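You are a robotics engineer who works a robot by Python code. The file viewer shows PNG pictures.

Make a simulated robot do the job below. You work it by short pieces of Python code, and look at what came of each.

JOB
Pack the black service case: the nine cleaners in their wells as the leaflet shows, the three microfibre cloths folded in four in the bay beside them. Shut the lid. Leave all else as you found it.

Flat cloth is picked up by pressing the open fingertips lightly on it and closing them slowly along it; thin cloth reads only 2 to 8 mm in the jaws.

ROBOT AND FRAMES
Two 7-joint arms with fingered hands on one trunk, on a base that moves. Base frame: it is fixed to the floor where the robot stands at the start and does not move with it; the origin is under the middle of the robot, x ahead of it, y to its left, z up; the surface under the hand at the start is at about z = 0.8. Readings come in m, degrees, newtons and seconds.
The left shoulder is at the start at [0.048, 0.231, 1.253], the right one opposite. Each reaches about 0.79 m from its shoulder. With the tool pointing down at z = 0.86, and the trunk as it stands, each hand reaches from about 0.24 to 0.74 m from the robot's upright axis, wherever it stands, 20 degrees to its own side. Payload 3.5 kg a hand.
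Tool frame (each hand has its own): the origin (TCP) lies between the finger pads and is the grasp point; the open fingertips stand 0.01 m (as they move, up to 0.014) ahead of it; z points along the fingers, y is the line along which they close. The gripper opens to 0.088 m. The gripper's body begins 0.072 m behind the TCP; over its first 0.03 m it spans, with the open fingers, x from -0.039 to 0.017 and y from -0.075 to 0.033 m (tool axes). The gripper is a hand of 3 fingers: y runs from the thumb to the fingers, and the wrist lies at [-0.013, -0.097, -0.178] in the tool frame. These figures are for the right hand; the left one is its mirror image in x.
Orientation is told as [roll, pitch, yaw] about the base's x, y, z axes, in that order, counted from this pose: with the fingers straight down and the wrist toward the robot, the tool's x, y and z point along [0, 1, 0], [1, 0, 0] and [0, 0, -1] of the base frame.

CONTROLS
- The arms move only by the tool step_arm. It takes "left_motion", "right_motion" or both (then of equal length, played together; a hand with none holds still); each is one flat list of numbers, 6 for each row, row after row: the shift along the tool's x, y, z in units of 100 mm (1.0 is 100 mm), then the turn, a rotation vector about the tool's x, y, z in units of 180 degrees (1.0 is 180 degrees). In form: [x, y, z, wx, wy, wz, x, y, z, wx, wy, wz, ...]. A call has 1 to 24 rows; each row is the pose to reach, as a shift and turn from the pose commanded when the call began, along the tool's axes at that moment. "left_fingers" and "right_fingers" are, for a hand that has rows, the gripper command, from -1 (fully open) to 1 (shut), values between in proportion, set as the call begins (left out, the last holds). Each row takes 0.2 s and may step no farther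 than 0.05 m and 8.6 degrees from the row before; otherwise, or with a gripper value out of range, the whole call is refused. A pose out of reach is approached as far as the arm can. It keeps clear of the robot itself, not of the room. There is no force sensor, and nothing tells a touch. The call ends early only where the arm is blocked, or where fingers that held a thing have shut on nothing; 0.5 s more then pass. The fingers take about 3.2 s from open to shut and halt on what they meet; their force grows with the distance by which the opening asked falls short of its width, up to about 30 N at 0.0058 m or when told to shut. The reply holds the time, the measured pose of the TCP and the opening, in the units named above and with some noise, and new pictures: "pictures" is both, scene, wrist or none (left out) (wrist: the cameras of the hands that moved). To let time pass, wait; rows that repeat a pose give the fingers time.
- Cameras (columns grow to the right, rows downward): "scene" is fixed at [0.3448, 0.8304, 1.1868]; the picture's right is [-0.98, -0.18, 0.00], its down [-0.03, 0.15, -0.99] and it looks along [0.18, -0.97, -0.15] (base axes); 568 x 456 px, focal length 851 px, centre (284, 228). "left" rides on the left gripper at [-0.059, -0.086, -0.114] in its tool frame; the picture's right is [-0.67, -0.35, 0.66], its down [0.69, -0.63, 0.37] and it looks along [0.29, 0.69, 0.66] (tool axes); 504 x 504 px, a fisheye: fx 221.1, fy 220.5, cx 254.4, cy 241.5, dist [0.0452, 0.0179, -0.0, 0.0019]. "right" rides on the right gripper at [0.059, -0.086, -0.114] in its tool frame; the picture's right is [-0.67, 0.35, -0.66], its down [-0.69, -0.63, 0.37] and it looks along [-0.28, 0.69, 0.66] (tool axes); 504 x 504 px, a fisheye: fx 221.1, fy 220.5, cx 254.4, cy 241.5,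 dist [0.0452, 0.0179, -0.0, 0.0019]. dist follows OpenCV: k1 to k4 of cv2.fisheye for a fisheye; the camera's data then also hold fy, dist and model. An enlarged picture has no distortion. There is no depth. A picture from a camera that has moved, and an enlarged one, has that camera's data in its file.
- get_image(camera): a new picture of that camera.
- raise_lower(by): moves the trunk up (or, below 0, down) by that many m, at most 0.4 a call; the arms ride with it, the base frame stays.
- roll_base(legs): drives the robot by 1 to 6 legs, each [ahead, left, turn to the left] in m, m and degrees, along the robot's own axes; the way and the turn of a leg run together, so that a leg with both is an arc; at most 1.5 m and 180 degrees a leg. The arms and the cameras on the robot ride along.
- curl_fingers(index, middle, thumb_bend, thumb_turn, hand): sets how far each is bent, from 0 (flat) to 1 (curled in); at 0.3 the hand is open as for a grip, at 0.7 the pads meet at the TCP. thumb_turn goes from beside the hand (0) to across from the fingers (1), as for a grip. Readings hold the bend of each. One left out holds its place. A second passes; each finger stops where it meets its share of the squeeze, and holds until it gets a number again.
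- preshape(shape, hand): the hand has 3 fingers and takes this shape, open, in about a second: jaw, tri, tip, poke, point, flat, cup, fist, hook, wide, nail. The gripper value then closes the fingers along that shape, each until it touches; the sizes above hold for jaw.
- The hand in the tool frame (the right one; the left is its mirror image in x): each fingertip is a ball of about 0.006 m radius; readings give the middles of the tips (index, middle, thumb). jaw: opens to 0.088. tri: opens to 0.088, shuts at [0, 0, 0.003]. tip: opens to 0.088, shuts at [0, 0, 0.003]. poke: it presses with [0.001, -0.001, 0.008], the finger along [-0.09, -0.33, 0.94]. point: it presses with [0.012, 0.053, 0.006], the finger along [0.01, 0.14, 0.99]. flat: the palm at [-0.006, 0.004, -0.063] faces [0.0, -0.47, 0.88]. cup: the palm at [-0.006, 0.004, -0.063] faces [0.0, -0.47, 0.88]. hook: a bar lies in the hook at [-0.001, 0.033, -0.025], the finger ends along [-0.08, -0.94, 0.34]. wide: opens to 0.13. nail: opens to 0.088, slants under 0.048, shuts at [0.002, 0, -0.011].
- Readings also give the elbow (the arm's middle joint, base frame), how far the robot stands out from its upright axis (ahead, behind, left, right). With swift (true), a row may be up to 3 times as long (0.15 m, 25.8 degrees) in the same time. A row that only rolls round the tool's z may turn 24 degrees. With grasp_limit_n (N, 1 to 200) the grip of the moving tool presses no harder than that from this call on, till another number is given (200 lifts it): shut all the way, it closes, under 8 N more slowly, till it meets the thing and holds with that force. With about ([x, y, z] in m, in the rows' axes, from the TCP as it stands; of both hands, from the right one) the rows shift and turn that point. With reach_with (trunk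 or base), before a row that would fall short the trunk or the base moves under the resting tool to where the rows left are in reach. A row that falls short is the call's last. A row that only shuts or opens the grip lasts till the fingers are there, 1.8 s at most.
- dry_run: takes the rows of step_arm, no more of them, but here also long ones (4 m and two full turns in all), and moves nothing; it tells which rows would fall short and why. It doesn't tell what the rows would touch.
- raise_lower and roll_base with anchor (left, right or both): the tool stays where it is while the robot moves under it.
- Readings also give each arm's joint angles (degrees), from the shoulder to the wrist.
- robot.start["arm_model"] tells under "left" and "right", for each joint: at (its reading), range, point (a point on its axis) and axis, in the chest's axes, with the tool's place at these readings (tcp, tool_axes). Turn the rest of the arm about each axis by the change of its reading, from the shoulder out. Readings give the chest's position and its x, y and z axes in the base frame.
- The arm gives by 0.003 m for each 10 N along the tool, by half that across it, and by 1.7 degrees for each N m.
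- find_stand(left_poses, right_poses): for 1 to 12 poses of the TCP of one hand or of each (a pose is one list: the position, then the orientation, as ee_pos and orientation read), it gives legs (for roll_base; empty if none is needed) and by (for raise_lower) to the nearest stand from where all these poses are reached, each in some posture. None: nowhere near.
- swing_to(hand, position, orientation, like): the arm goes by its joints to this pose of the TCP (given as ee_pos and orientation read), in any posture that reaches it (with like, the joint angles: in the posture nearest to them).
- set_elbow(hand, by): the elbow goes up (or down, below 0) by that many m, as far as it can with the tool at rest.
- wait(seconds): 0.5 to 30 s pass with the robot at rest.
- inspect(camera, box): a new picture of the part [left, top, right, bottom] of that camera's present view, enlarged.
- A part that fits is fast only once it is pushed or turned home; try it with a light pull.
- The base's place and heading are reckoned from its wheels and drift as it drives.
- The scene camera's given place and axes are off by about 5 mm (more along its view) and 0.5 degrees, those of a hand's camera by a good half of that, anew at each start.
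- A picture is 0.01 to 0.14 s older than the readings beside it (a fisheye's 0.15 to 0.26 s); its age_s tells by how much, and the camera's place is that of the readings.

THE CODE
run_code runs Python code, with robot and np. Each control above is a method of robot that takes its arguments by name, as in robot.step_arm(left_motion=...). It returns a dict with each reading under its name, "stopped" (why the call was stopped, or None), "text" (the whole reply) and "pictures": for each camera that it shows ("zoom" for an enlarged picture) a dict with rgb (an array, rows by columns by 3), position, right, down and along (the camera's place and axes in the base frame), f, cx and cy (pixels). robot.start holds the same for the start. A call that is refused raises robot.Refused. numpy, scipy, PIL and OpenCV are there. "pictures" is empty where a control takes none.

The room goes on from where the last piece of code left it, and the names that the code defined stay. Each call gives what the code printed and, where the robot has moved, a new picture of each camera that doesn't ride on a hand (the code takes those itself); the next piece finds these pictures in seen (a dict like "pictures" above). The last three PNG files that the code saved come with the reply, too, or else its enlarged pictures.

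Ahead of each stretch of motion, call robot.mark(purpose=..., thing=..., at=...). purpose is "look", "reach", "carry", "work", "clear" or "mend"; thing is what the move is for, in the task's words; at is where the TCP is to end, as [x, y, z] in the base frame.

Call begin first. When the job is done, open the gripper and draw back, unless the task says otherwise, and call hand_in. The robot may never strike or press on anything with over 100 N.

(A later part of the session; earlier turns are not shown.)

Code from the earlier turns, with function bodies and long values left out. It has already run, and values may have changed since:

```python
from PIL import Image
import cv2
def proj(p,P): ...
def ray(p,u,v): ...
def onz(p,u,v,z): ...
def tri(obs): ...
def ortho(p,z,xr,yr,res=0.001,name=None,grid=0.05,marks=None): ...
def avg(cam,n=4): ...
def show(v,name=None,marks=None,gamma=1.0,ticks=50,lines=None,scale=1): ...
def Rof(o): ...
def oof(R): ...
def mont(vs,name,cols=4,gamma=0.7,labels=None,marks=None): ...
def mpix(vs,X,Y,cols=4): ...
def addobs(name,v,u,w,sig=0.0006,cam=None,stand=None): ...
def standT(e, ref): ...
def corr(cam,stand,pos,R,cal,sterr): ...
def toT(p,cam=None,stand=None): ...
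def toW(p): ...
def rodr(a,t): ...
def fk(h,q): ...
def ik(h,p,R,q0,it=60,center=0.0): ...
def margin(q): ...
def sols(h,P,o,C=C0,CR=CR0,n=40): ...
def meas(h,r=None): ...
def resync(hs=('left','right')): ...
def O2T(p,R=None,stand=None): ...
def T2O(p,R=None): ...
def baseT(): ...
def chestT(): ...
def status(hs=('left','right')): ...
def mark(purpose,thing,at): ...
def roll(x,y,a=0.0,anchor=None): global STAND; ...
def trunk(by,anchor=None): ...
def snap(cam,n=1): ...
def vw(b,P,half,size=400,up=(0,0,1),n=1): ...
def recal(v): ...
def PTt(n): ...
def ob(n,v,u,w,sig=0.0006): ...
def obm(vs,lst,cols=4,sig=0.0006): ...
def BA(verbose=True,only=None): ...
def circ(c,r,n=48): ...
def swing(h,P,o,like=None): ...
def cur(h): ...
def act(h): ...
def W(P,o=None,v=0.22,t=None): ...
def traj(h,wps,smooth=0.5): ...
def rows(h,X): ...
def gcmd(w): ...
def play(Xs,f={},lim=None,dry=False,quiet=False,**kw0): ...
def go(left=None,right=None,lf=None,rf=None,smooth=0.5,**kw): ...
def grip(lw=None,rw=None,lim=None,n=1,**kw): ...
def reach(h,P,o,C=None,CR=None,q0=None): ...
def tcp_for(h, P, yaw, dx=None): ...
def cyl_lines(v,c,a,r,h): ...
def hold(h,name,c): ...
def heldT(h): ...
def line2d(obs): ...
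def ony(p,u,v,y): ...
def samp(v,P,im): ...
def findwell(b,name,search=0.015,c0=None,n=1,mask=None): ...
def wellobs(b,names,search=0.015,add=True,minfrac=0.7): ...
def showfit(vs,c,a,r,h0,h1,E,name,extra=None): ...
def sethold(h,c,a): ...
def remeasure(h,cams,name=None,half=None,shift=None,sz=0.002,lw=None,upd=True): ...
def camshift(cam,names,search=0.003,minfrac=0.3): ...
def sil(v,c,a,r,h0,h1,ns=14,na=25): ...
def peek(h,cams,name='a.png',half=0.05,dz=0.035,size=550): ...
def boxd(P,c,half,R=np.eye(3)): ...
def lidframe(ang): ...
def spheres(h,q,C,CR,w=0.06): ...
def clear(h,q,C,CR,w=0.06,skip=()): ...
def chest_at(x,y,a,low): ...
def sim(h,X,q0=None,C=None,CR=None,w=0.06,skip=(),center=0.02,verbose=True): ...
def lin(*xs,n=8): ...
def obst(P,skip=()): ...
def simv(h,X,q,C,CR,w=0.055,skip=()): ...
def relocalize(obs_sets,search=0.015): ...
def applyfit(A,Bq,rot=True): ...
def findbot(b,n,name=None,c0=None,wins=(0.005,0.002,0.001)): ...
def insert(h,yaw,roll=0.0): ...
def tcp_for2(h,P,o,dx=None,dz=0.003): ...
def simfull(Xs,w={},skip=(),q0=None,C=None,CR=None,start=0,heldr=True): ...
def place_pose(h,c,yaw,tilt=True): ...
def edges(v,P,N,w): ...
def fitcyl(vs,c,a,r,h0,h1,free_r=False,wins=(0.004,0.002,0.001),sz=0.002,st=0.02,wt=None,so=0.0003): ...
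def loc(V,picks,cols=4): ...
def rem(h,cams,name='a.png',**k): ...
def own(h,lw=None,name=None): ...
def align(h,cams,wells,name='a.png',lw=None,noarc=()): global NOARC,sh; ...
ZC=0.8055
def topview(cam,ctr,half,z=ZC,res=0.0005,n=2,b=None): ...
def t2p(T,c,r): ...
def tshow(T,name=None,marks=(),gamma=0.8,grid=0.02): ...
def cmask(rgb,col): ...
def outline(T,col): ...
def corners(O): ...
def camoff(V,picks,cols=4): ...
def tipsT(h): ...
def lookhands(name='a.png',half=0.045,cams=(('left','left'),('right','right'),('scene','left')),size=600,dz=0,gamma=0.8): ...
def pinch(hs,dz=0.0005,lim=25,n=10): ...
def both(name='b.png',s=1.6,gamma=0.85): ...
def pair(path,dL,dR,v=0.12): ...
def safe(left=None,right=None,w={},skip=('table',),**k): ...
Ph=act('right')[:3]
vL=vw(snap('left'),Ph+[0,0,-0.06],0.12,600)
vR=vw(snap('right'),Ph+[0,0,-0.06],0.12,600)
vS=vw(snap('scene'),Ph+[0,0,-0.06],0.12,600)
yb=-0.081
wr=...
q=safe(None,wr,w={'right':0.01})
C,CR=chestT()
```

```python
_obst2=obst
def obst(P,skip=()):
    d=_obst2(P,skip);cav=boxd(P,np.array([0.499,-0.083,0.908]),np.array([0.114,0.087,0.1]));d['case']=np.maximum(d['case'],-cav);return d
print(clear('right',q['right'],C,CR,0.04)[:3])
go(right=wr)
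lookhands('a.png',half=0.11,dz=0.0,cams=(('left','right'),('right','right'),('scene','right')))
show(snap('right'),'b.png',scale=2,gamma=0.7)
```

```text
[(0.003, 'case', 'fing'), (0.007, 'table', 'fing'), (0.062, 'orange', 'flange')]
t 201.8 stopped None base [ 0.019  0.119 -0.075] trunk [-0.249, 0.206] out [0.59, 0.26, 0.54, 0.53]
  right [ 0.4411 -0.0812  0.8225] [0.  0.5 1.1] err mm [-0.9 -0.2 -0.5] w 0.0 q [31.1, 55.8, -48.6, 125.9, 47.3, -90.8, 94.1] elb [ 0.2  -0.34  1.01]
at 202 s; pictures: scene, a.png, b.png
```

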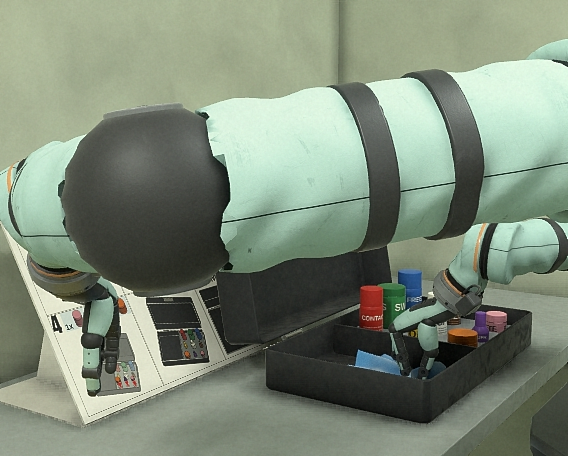

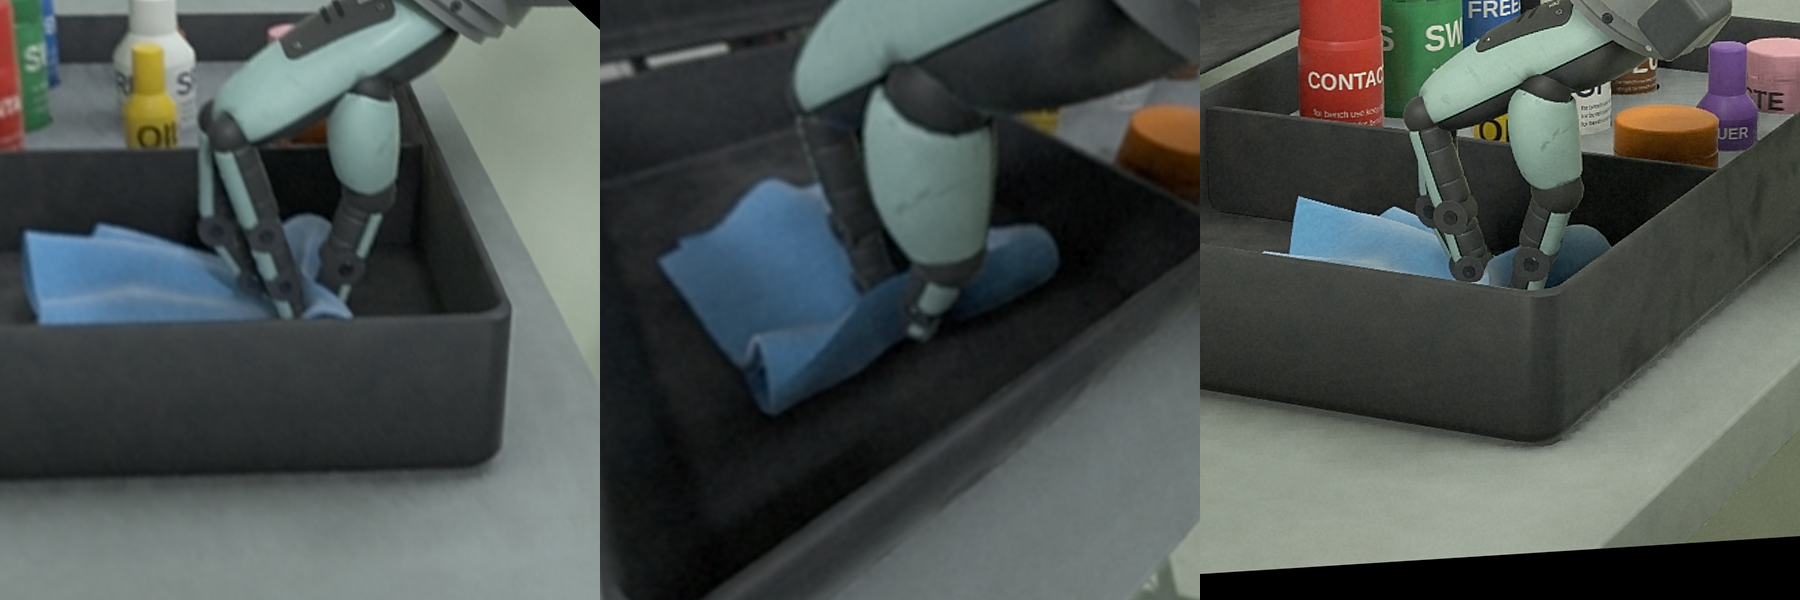

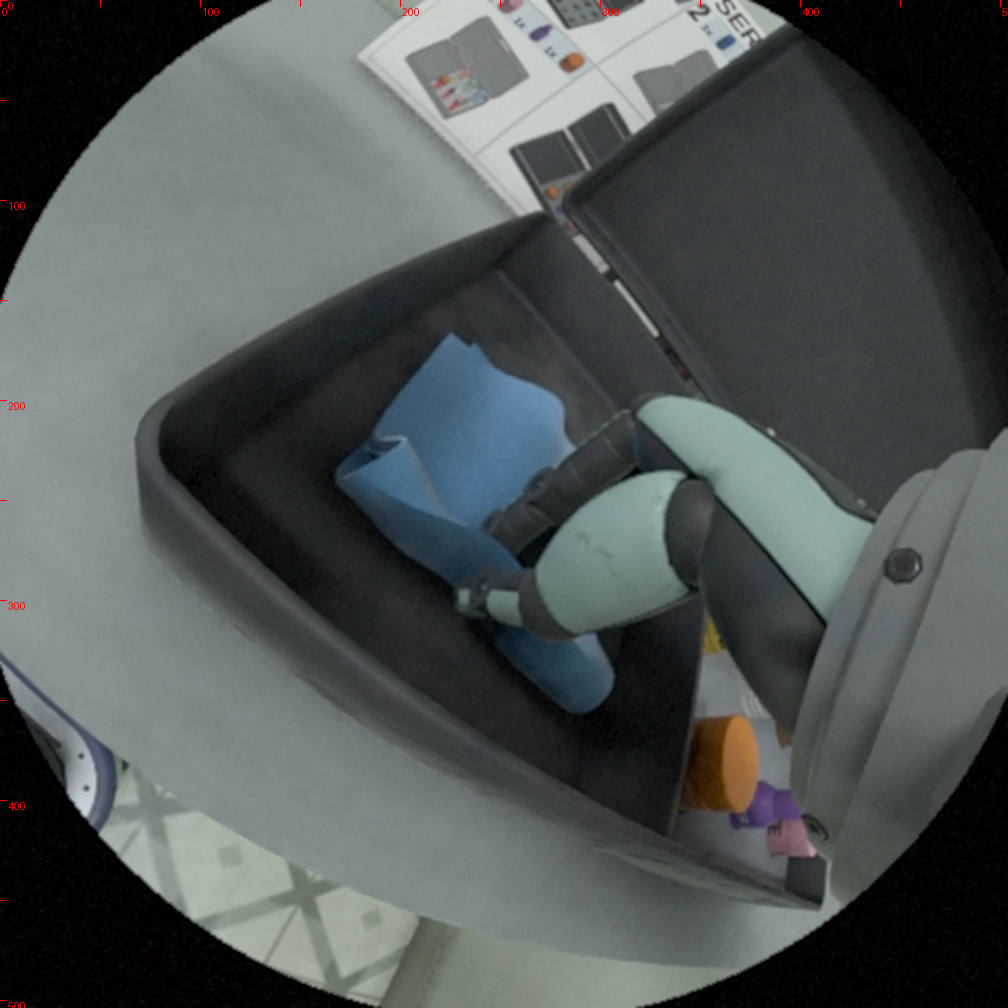

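```python
mark('clear','blue microfibre cloth',[0.47,-0.05,0.97])
p=cur('right')[:3]
go(right=[W(p+[0,0,0.006],t=0.9),W(p+[0,0,0.06],v=0.1),W([0.48,-0.06,0.965],[0,0.8,20]),W(None,t=0.4)],rf=0.036)
def baylook(name='a.png',z=0.815,cams=('right','left','scene')):
    M=Image.new('RGB',(650*len(cams),650))
    for i,cam in enumerate(cams):
        M.paste(show(vw(snap(cam),[0.5,-0.083,0.825],0.13,650,n=2),gamma=0.65,ticks=0),(650*i,0))
    M.save(name)
baylook()
T=topview('right',[0.5,-0.083],0.13,z=0.818,res=0.0003);tshow(T,'b.png',gamma=0.65)
```

```text
t 205.3 stopped None base [ 0.019  0.119 -0.075] trunk [-0.249, 0.206] out [0.59, 0.26, 0.54, 0.54]
  right [ 0.4793 -0.0601  0.9643] [ 0.1  1.  19.7] err mm [-0.7 -0.1 -0.7] w 0.0374 q [49.3, 62.2, -38.8, 126.6, 79.9, -92.8, 74.5] elb [ 0.26 -0.35  1.09]
at 205 s; pictures: scene, a.png, b.png
```

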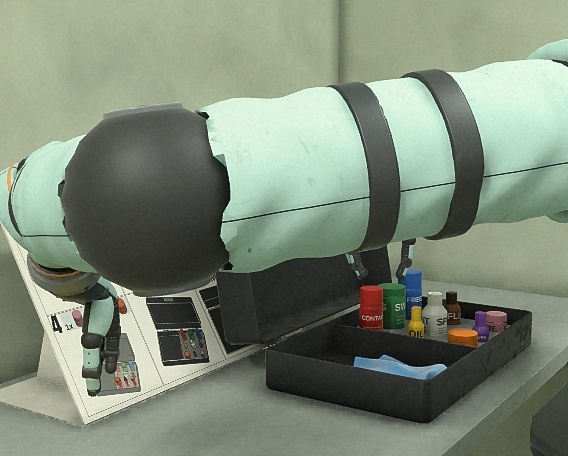

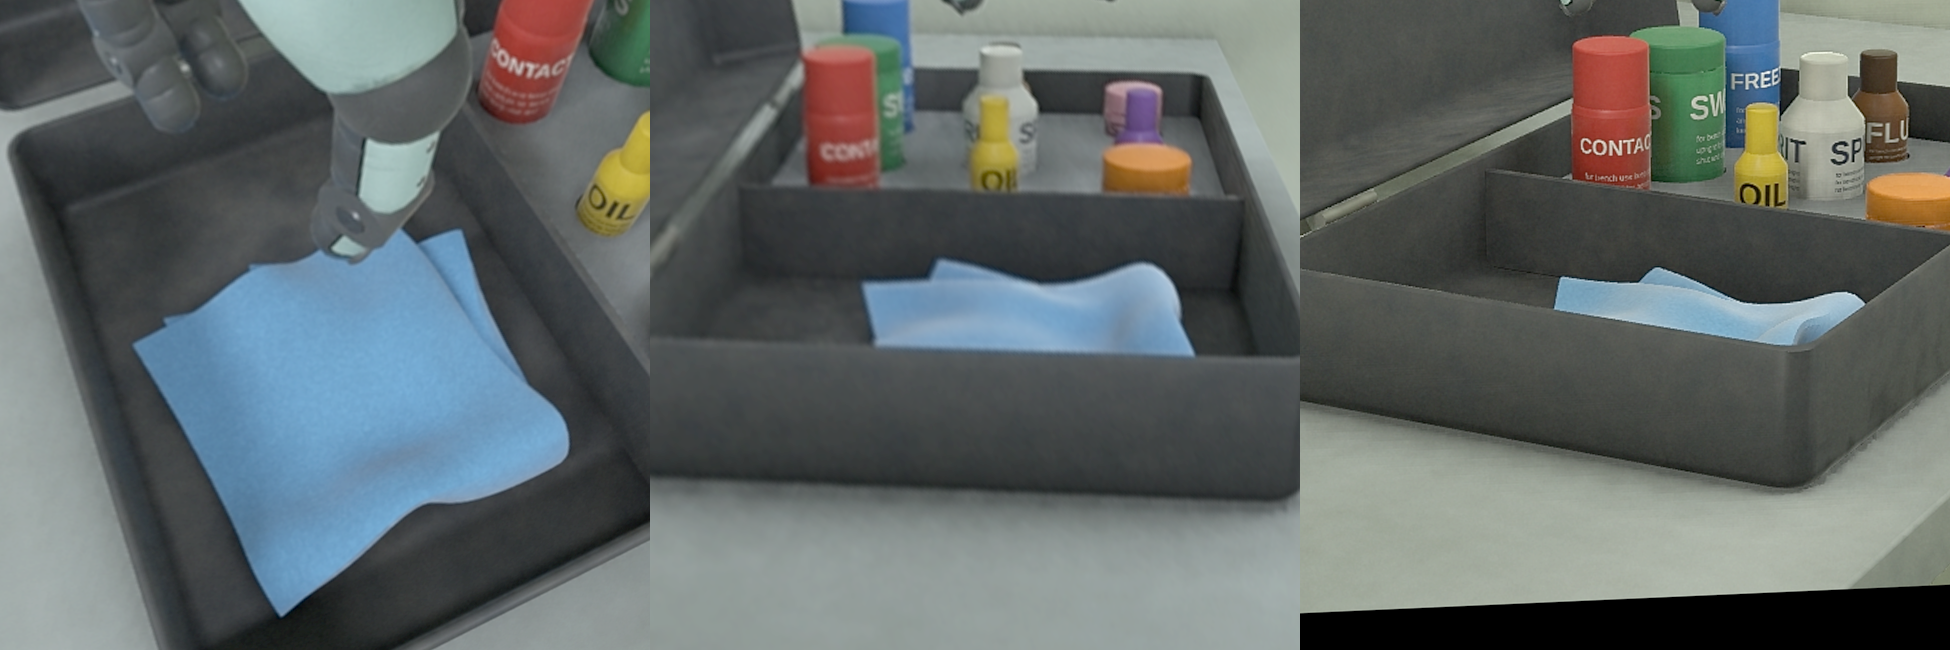

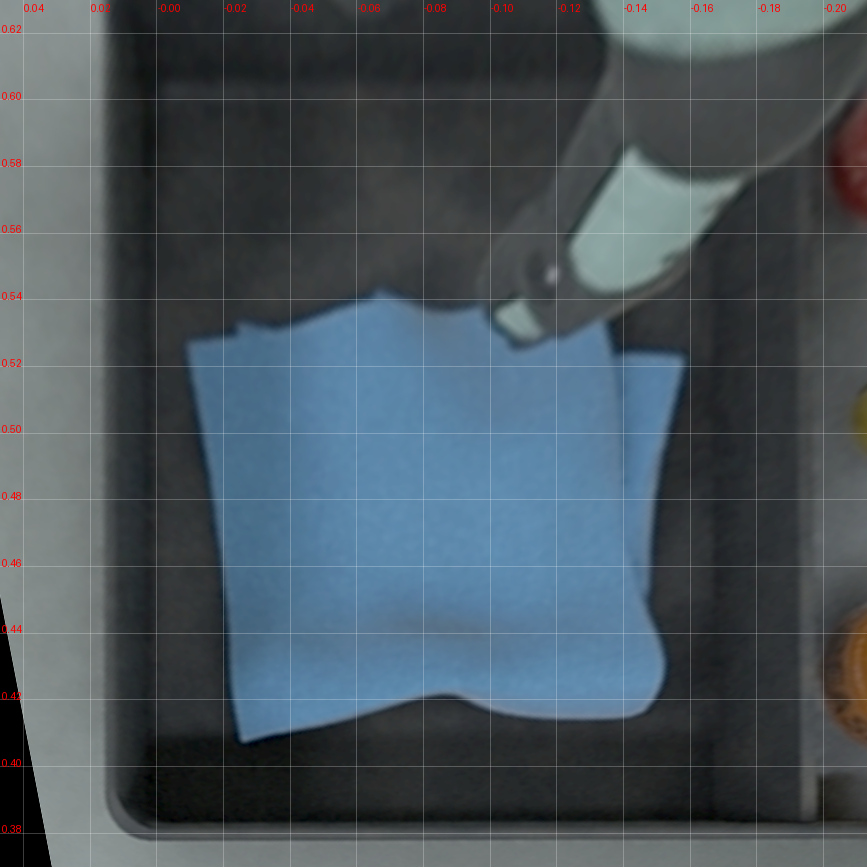

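```python
b=snap('right')
v=vw(b,[0.53,-0.05,0.818],0.05,1000,n=4,up=(1,0,0));show(v,'a.png',gamma=0.6)
v=vw(b,[0.48,-0.085,0.818],0.095,1000,n=4,up=(1,0,0));rgb=cv2.createCLAHE(3.0,(4,4)).apply(cv2.cvtColor(v['rgb'],cv2.COLOR_RGB2GRAY));Image.fromarray(rgb).save('b.png')
```

```text
at 205 s; pictures: a.png, b.png
```

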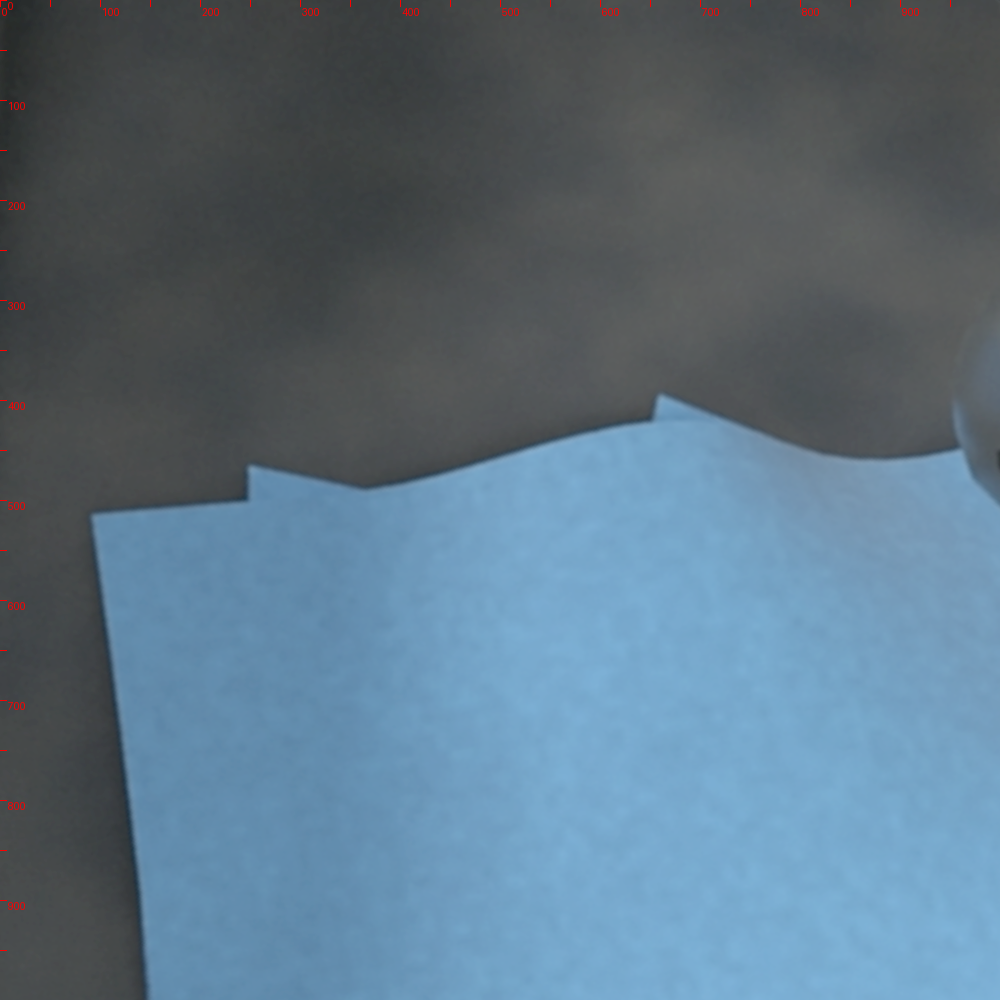

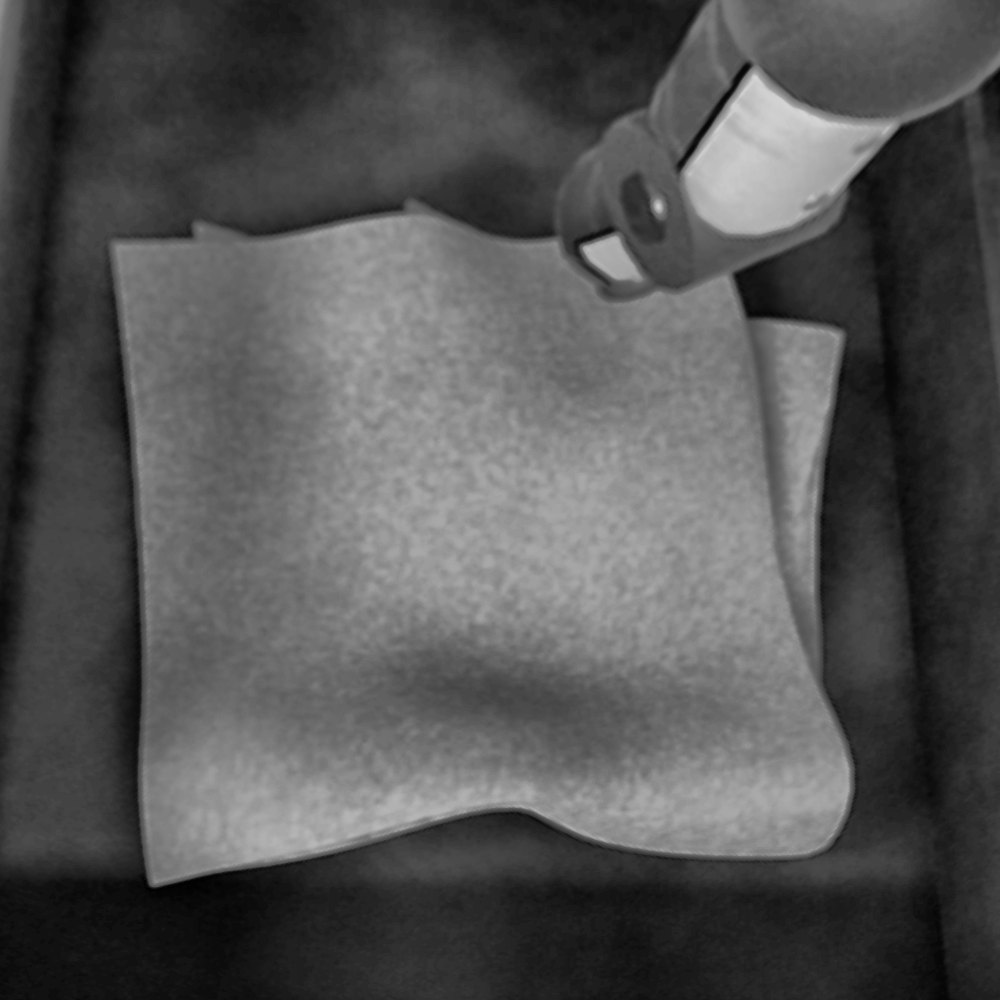

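```python
mark('reach','yellow microfibre cloth',[0.5,0.487,0.81])
r=roll(0.05,0.42,0);status()
L10=snap('left');R10=snap('right')
V=[];lab=[];mk=[]
for b,ns in((L10,'yfr lbl ltl h1'),(R10,'yfr lbl ltl h1')):
    for n in ns.split():
        V.append(vw(b,PTt(n),0.035,300));lab.append(n+' '+b['cam']);mk.append([PTt(n)])
mont(V,'c.png',labels=lab,marks=mk)
both()
```

```text
t 207.9 stopped None base [ 0.053  0.424 -0.475] trunk [-0.248, 0.206] out [0.59, 0.26, 0.54, 0.54]
  left [0.5921 0.6632 0.9297] [ -0.1   0.  -55.2] err mm [0. 0. 0.] w 0.0449 q [61.3, 69.1, -57.3, 93.8, 112.8, -58.3, -8.1] elb [0.3  0.9  1.14]
  right [0.5101 0.2453 0.9645] [ 0.   1.  19.4] err mm [0. 0. 0.] w 0.0374 q [49.3, 62.2, -38.8, 126.7, 79.9, -92.8, 74.6] elb [ 0.28 -0.04  1.09]
at 208 s; pictures: scene, c.png, b.png
```

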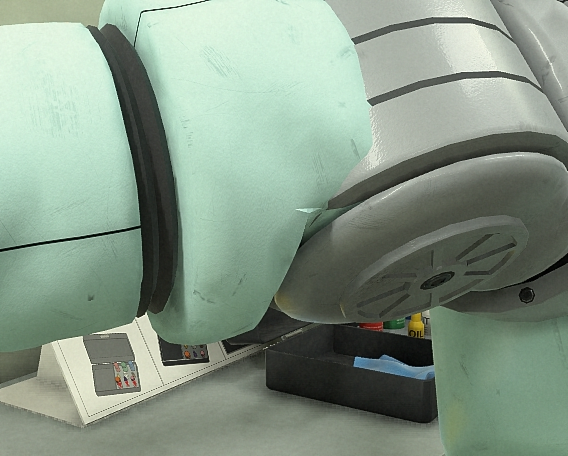

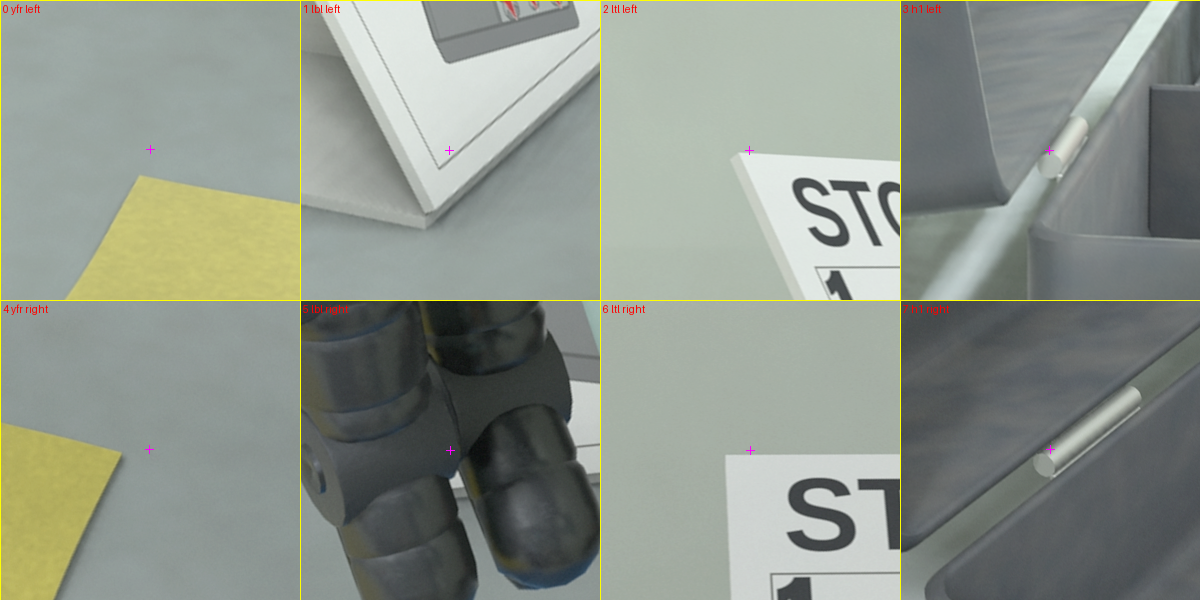

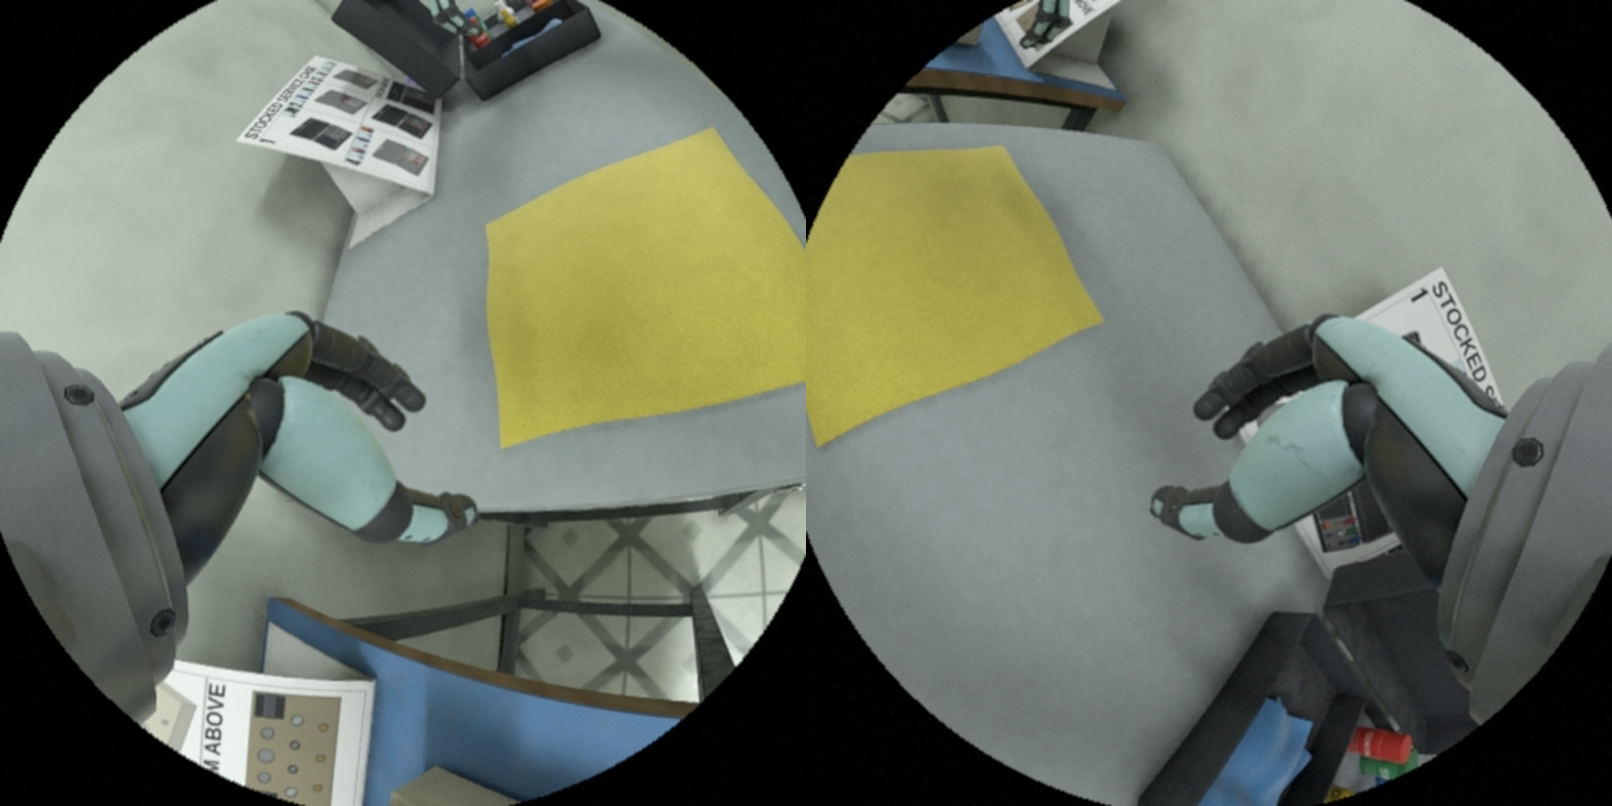

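```python
import inspect as _i
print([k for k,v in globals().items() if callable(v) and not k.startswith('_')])
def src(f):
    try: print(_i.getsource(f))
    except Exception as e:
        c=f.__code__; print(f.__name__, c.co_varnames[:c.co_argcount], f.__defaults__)
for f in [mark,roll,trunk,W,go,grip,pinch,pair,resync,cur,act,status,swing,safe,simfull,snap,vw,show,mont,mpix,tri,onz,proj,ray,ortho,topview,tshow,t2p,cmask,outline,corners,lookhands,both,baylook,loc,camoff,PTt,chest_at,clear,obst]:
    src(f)
status()
```

```text
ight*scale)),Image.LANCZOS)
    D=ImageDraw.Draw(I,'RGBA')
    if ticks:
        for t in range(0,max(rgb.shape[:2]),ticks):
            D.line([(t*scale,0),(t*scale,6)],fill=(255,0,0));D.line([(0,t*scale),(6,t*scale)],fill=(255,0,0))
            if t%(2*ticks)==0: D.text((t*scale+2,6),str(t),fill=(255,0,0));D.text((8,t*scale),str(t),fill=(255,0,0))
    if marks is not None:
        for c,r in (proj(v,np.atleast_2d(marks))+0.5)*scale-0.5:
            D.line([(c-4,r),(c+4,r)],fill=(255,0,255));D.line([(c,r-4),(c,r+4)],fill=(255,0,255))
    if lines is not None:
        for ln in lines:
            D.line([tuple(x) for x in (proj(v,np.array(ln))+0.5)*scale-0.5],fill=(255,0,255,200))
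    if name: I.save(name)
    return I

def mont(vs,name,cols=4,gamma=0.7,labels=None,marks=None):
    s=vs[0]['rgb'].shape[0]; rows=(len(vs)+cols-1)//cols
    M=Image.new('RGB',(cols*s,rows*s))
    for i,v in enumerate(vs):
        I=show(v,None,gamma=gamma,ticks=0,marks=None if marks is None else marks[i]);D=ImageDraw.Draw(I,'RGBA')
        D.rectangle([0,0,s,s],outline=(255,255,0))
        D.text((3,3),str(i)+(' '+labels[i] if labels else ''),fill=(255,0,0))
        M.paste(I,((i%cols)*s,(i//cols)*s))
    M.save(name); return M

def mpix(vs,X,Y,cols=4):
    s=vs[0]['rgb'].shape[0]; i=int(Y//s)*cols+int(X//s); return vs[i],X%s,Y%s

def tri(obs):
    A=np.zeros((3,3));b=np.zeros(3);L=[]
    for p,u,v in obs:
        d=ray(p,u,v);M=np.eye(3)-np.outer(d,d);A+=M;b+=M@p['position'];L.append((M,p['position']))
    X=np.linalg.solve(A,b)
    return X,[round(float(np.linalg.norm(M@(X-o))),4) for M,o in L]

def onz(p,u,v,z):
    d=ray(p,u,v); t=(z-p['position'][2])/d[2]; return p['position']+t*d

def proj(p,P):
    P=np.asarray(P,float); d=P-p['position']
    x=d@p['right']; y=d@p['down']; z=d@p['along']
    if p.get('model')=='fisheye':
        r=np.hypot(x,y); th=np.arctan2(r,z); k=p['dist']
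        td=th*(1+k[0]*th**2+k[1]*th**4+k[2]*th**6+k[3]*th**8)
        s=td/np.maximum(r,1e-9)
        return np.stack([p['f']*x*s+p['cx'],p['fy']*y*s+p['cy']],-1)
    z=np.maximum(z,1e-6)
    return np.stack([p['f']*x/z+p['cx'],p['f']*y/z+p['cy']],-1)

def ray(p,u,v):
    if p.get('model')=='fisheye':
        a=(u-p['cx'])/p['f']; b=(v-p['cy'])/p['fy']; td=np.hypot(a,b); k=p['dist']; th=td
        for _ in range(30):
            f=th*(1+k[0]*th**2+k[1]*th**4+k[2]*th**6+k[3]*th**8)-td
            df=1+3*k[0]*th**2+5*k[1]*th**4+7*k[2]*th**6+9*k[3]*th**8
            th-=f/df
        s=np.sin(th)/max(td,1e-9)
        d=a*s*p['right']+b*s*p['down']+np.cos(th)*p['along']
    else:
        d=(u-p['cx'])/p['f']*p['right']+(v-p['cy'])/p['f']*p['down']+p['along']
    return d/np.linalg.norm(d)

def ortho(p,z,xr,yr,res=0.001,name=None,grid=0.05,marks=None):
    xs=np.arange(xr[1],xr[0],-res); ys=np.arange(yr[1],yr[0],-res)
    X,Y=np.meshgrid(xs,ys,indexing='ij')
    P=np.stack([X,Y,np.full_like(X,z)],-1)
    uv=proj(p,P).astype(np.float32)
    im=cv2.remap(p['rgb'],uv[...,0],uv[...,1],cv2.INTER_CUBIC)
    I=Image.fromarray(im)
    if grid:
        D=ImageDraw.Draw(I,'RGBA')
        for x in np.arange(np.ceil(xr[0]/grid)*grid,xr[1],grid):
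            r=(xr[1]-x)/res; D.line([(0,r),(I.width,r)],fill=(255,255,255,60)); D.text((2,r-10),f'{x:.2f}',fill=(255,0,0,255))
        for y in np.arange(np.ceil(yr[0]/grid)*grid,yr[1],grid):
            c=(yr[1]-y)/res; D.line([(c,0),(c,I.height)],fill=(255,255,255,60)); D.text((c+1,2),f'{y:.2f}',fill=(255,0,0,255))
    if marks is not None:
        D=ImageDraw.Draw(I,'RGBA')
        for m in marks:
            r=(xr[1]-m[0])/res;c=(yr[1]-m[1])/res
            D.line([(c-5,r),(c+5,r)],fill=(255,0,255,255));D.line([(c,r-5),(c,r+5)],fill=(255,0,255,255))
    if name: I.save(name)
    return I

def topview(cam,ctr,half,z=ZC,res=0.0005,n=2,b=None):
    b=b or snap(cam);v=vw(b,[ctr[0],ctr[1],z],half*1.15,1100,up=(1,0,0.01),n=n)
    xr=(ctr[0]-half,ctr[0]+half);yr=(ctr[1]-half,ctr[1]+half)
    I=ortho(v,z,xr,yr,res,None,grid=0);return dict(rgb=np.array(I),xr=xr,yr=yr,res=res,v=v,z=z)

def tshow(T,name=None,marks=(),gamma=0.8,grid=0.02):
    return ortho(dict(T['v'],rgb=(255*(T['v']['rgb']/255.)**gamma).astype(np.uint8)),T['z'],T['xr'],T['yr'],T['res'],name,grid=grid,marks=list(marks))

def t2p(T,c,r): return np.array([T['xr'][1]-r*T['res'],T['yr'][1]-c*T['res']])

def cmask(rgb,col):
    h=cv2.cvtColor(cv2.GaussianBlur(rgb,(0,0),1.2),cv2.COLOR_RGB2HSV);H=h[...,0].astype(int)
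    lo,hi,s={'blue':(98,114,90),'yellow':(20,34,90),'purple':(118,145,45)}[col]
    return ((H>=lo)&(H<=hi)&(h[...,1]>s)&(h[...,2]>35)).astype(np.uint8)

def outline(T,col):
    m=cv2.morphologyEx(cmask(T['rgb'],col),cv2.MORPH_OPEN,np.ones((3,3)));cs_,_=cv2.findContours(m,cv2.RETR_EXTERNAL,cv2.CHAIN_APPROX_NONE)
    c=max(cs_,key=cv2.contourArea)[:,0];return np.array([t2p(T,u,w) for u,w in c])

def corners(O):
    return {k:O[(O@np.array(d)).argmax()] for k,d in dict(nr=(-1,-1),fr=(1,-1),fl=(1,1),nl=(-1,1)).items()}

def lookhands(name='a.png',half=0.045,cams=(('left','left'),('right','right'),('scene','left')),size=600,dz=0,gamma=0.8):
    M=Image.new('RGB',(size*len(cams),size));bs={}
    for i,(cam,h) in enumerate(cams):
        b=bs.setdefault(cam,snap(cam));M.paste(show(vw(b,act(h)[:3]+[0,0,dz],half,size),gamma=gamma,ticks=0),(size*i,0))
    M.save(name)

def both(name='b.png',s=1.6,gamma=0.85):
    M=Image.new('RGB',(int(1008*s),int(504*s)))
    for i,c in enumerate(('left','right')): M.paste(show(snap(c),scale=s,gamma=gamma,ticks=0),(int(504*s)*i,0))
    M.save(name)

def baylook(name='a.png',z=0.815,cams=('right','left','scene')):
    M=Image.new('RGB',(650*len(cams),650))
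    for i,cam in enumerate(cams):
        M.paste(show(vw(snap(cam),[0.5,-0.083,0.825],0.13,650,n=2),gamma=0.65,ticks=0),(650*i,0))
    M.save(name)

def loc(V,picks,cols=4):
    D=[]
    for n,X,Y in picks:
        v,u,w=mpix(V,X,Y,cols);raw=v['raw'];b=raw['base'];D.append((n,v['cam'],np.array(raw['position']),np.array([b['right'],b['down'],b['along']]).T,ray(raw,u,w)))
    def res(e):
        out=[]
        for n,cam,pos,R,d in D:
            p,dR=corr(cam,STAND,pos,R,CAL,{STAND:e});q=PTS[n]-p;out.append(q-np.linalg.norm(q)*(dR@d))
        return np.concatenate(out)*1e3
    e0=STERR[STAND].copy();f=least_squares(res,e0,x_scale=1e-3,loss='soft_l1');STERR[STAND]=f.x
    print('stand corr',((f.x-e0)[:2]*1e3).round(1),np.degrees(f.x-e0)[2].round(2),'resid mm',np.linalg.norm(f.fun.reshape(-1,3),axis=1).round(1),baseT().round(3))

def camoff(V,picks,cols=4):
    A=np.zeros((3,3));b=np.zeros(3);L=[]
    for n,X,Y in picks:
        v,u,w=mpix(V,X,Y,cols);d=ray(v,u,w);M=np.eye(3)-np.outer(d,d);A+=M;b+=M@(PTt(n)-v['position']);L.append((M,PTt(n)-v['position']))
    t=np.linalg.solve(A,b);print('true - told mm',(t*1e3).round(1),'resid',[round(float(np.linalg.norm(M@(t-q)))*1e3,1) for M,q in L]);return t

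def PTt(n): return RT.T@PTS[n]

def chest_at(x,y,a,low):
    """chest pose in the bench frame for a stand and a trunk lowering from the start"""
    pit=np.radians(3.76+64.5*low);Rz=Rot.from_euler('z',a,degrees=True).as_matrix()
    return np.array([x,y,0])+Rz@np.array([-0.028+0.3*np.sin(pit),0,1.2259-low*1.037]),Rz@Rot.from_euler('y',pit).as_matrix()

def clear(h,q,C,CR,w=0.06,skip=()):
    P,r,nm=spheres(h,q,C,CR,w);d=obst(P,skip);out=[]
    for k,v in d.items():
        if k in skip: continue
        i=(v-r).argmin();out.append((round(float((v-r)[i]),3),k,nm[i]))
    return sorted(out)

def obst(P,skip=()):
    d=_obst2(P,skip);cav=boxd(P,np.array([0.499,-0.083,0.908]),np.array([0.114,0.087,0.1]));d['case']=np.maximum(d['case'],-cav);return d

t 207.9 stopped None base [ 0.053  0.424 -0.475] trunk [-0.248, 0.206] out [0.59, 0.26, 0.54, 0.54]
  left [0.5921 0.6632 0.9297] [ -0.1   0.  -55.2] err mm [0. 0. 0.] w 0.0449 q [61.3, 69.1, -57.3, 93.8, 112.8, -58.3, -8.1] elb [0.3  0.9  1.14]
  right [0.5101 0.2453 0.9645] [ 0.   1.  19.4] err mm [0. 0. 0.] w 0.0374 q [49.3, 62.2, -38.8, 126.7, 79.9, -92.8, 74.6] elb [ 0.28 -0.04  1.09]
at 208 s; pictures: none, as the robot has not moved
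```

```python
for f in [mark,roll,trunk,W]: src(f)
loc(V,[('yfr',139,175),('lbl',439,168),('ltl',739,153),('h1',1050,165),('yfr',122,453),('ltl',726,455),('h1',1045,465)])
both('b.png')
TL=topview('left',(0.49,0.49),0.19,res=0.0005);TR=topview('right',(0.49,0.49),0.19,res=0.0005)
M=Image.new('RGB',(1520,760));M.paste(tshow(TL),(0,0));M.paste(tshow(TR),(760,0));M.save('a.png')
print(ZC)
for T in (TL,TR):
    O=outline(T,'yellow');print({k:v.round(4) for k,v in corners(O).items()})
```

```text
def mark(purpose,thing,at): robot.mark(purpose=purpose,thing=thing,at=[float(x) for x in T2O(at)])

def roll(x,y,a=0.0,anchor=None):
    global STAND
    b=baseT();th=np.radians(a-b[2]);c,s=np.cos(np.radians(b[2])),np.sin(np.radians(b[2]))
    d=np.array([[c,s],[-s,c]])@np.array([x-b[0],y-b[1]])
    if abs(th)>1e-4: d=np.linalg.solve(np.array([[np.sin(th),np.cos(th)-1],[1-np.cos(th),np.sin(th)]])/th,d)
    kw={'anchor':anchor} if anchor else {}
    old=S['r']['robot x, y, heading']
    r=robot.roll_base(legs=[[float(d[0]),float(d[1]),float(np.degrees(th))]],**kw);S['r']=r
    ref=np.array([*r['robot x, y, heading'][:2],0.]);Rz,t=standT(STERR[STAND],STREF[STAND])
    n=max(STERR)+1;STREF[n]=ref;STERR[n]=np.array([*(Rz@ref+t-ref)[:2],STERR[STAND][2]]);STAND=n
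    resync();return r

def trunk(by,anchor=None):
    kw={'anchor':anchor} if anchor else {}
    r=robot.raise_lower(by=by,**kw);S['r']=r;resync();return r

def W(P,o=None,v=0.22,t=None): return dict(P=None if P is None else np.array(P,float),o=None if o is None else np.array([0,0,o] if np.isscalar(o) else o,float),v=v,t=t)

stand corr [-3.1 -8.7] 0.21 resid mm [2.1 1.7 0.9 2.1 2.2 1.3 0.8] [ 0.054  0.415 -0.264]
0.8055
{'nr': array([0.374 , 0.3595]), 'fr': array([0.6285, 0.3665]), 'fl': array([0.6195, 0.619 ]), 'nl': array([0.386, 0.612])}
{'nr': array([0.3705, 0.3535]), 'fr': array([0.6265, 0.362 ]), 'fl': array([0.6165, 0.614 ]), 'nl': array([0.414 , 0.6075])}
at 208 s; pictures: b.png, a.png
```

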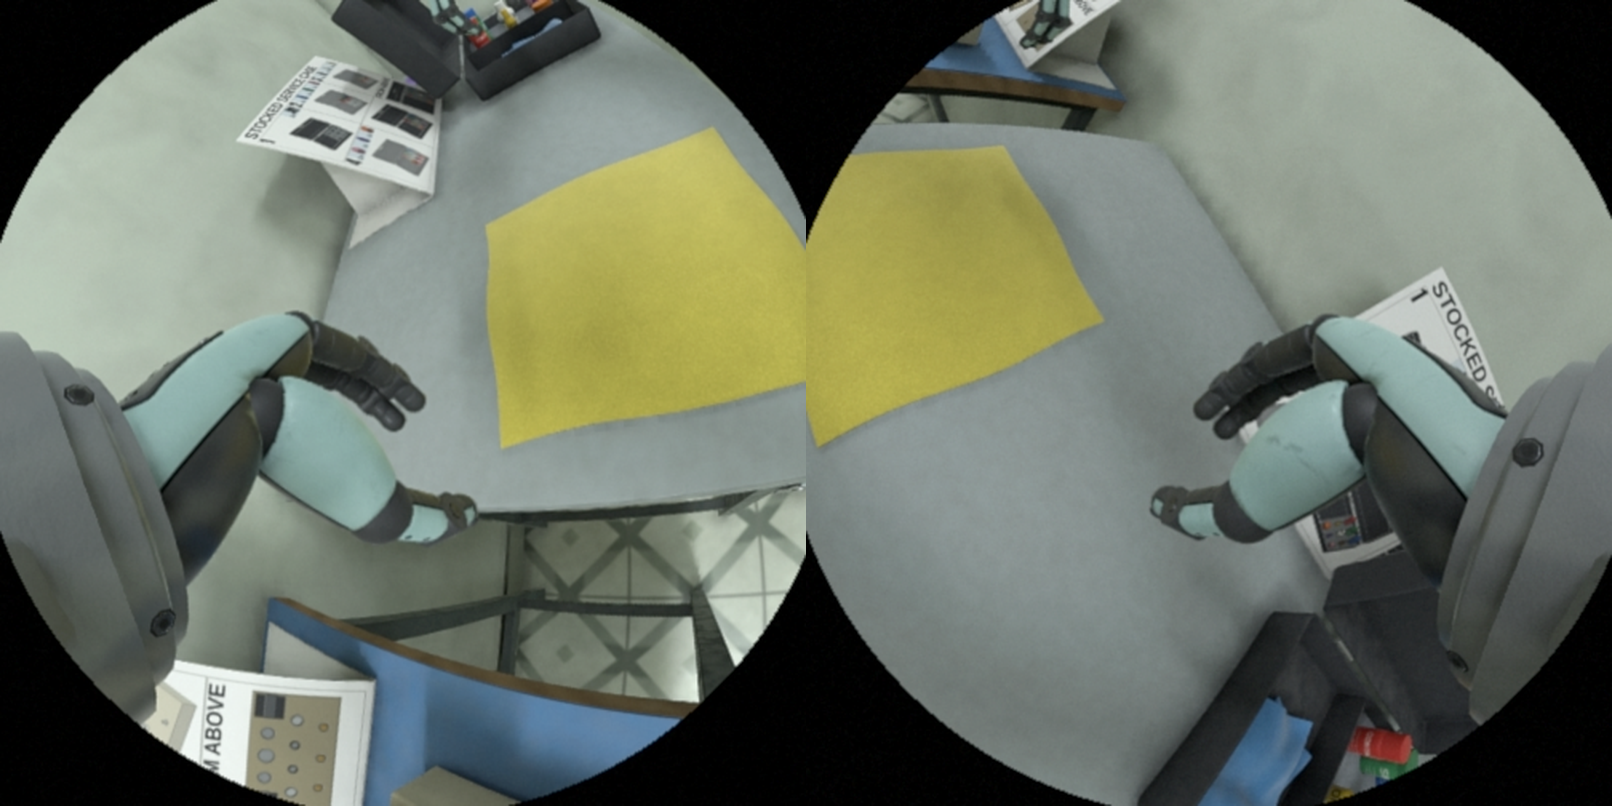

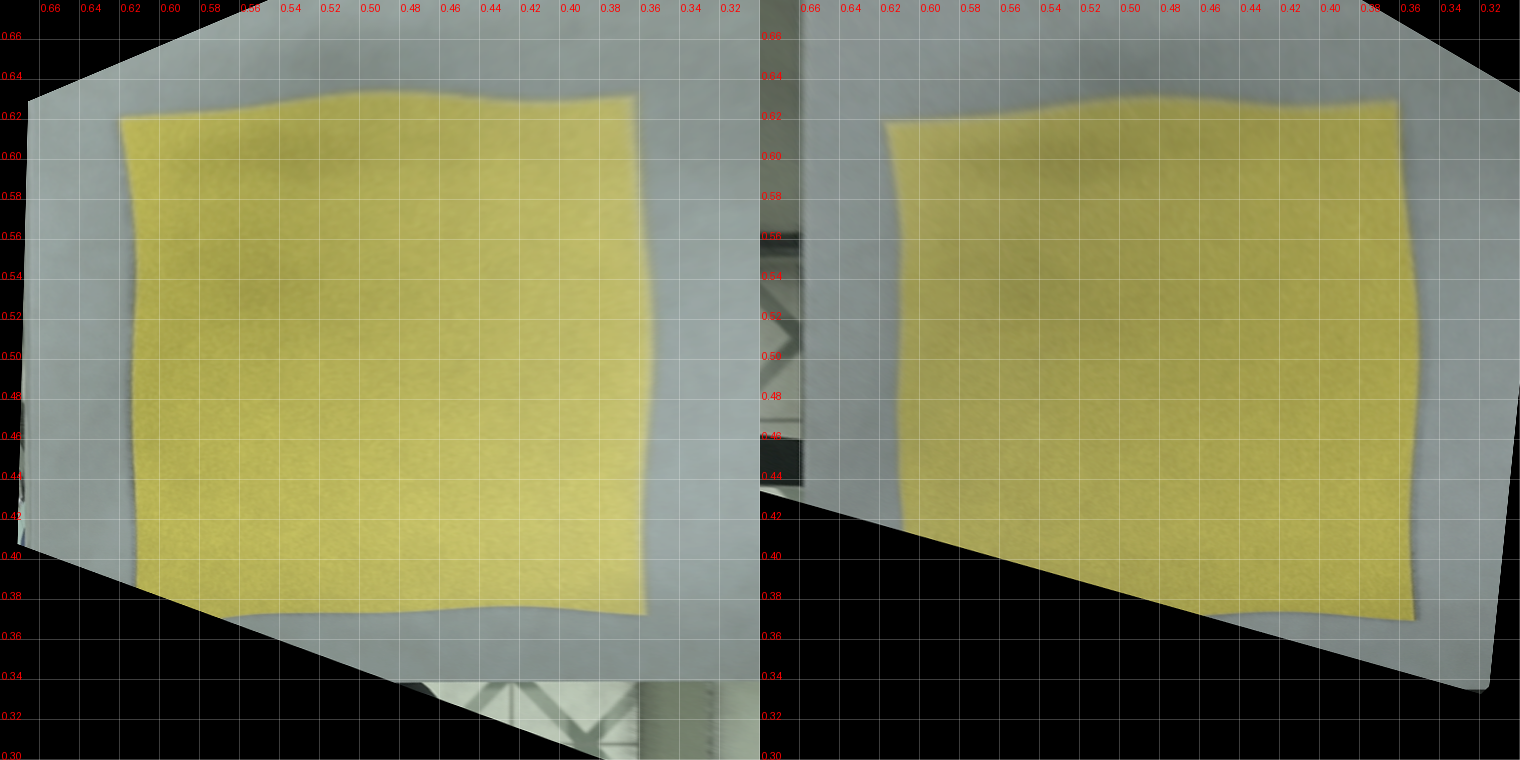

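```python
for T in (TL,TR):
    O=outline(T,'yellow')
    for x in (0.61,0.59,0.5,0.42,0.395):
        s=O[np.abs(O[:,0]-x)<0.002];print(x,s[:,1].min().round(4),s[:,1].max().round(4),((s[:,1].min()+s[:,1].max())/2).round(4))
    s=O[np.abs(O[:,1]-0.487)<0.003];print('x range',s[:,0].min(),s[:,0].max())
print(cur('left'),cur('right'))
wl=[W((0.608,0.53,0.885),-85),W((0.609,0.490,0.85),-90),W((0.609,0.490,0.828),-90,v=0.1),W(None,t=0.4)]
wr=[W((0.42,0.43,0.90),75),W((0.397,0.484,0.85),90),W((0.397,0.484,0.828),90,v=0.1),W(None,t=0.4)]
q=safe(wl,wr)
C,CR=chestT()
simfull({'left':lin([0.609,0.49,0.828,-90],[0.609,0.49,0.809,-90],[0.609,0.49,0.95,-90],[0.609,0.47,0.93,-90],[0.609,0.62,0.817,-90]),'right':lin([0.397,0.484,0.828,90],[0.397,0.484,0.809,90],[0.397,0.484,0.95,90],[0.397,0.47,0.93,90],[0.397,0.62,0.817,90])},q0=q,skip=('table',))
simfull({'left':lin([0.609,0.49,0.828,-90],[0.609,0.49,0.809,-90],[0.609,0.49,0.95,-90],[0.609,0.47,0.93,-90],[0.609,0.32,0.817,-90]),'right':lin([0.397,0.484,0.828,90],[0.397,0.484,0.809,90],[0.397,0.484,0.95,90],[0.397,0.47,0.93,90],[0.397,0.32,0.817,90])},q0=q,skip=('table',))
```

```text
0.61 0.3645 0.6185 0.4915
0.59 0.363 0.6155 0.4892
0.5 0.3565 0.614 0.4852
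0.42 0.361 0.612 0.4865
0.395 0.3605 0.612 0.4862
x range 0.37449999999999994 0.6335
0.61 0.36 0.6145 0.4872
0.59 0.3585 0.6115 0.485
0.5 0.351 0.6095 0.4802
0.42 0.3555 0.608 0.4817
0.395 0.3545 0.5475 0.451
x range 0.37949999999999995 0.6309999999999999
[  0.5918   0.656    0.9297  -0.1      0.     -54.9642] [ 0.5113  0.2378  0.9645  0.      1.     19.6358]
15 rows err 0.0002 margin 16 [(0.094, 'r', 'case', 'elbow', 8), (0.125, 'arms', 'cam', 'knuck', 9), (0.132, 'r', 'orange', 'elbow', 2), (0.184, 'r', 'yellow', 'elbow', 0), (0.185, 'r', 'purple', 'elbow', 0)] {'left': [66.0, 32.0, -60.0, 60.0, 121.0, -72.0, -43.0], 'right': [50.0, 24.0, -61.0, 106.0, 79.0, -75.0, 8.0]}
32 rows err 0.0002 margin 24 [(0.091, 'r', 'case', 'elbow', 7), (0.127, 'arms', 'cam', 'palm', 31), (0.218, 'r', 'lid', 'elbow', 15), (0.223, 'r', 'orange', 'elbow', 23), (0.229, 'l', 'leaflet', 'fing', 6)] {'left': [60.0, 44.0, -55.0, 58.0, 129.0, -80.0, -55.0], 'right': [58.0, 1.0, -64.0, 80.0, 73.0, -70.0, 8.0]}
32 rows err 0.0002 margin 21 [(0.091, 'r', 'case', 'elbow', 7), (0.104, 'l', 'leaflet', 'fing', 31), (0.127, 'arms', 'cam', 'palm', 31), (0.164, 'r', 'orange', 'elbow', 30), (0.218, 'r', 'lid', 'elbow', 15)] {'left': [78.0, 0.0, -60.0, 23.0, 119.0, -67.0, -49.0], 'right': [35.0, 50.0, -49.0, 118.0, 92.0, -71.0, -13.0]}
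at 208 s; pictures: none, as the robot has not moved
```

```python
mark('reach','yellow microfibre cloth',(0.609,0.49,0.809))
wl=[W((0.608,0.53,0.885),-85),W((0.609,0.489,0.85),-90),W((0.609,0.489,0.826),-90,v=0.1),W(None,t=0.4)]
wr=[W((0.42,0.43,0.90),75),W((0.397,0.484,0.85),90),W((0.397,0.484,0.826),90,v=0.1),W(None,t=0.4)]
go(wl,wr,lf=0.040,rf=0.040)
both('b.png')
TL=topview('left',(0.50,0.49),0.17,res=0.0005);TR=topview('right',(0.50,0.49),0.17,res=0.0005)
mk=[act('left'),act('right')]
M=Image.new('RGB',(1360,680));M.paste(tshow(TL,marks=mk),(0,0));M.paste(tshow(TR,marks=mk),(680,0));M.save('a.png')
print(tipsT('left').round(4),tipsT('right').round(4))
```

```text
t 211.7 stopped None base [ 0.054  0.415 -0.264] trunk [-0.248, 0.206] out [0.63, 0.26, 0.4, 0.36]
  left [0.6086 0.4884 0.8261] [  0.   -0.2 -90. ] err mm [-0.4 -0.6  0.1] w 0.039 q [65.3, 32.5, -58.9, 61.0, 119.8, -72.1, -42.8] elb [0.38 0.74 1.06]
  right [0.3972 0.4835 0.826 ] [-0.1  0.  89.9] err mm [ 0.2 -0.5 -0. ] w 0.0402 q [49.9, 24.1, -60.8, 106.1, 78.2, -75.1, 8.6] elb [0.33 0.11 0.98]
[[0.6033 0.4637 0.8232]
 [0.6181 0.4634 0.8225]
 [0.6085 0.5154 0.8239]] [[0.3922 0.5099 0.8229]
 [0.4058 0.5101 0.8227]
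 [0.3968 0.4572 0.8242]]
at 212 s; pictures: scene, b.png, a.png
```

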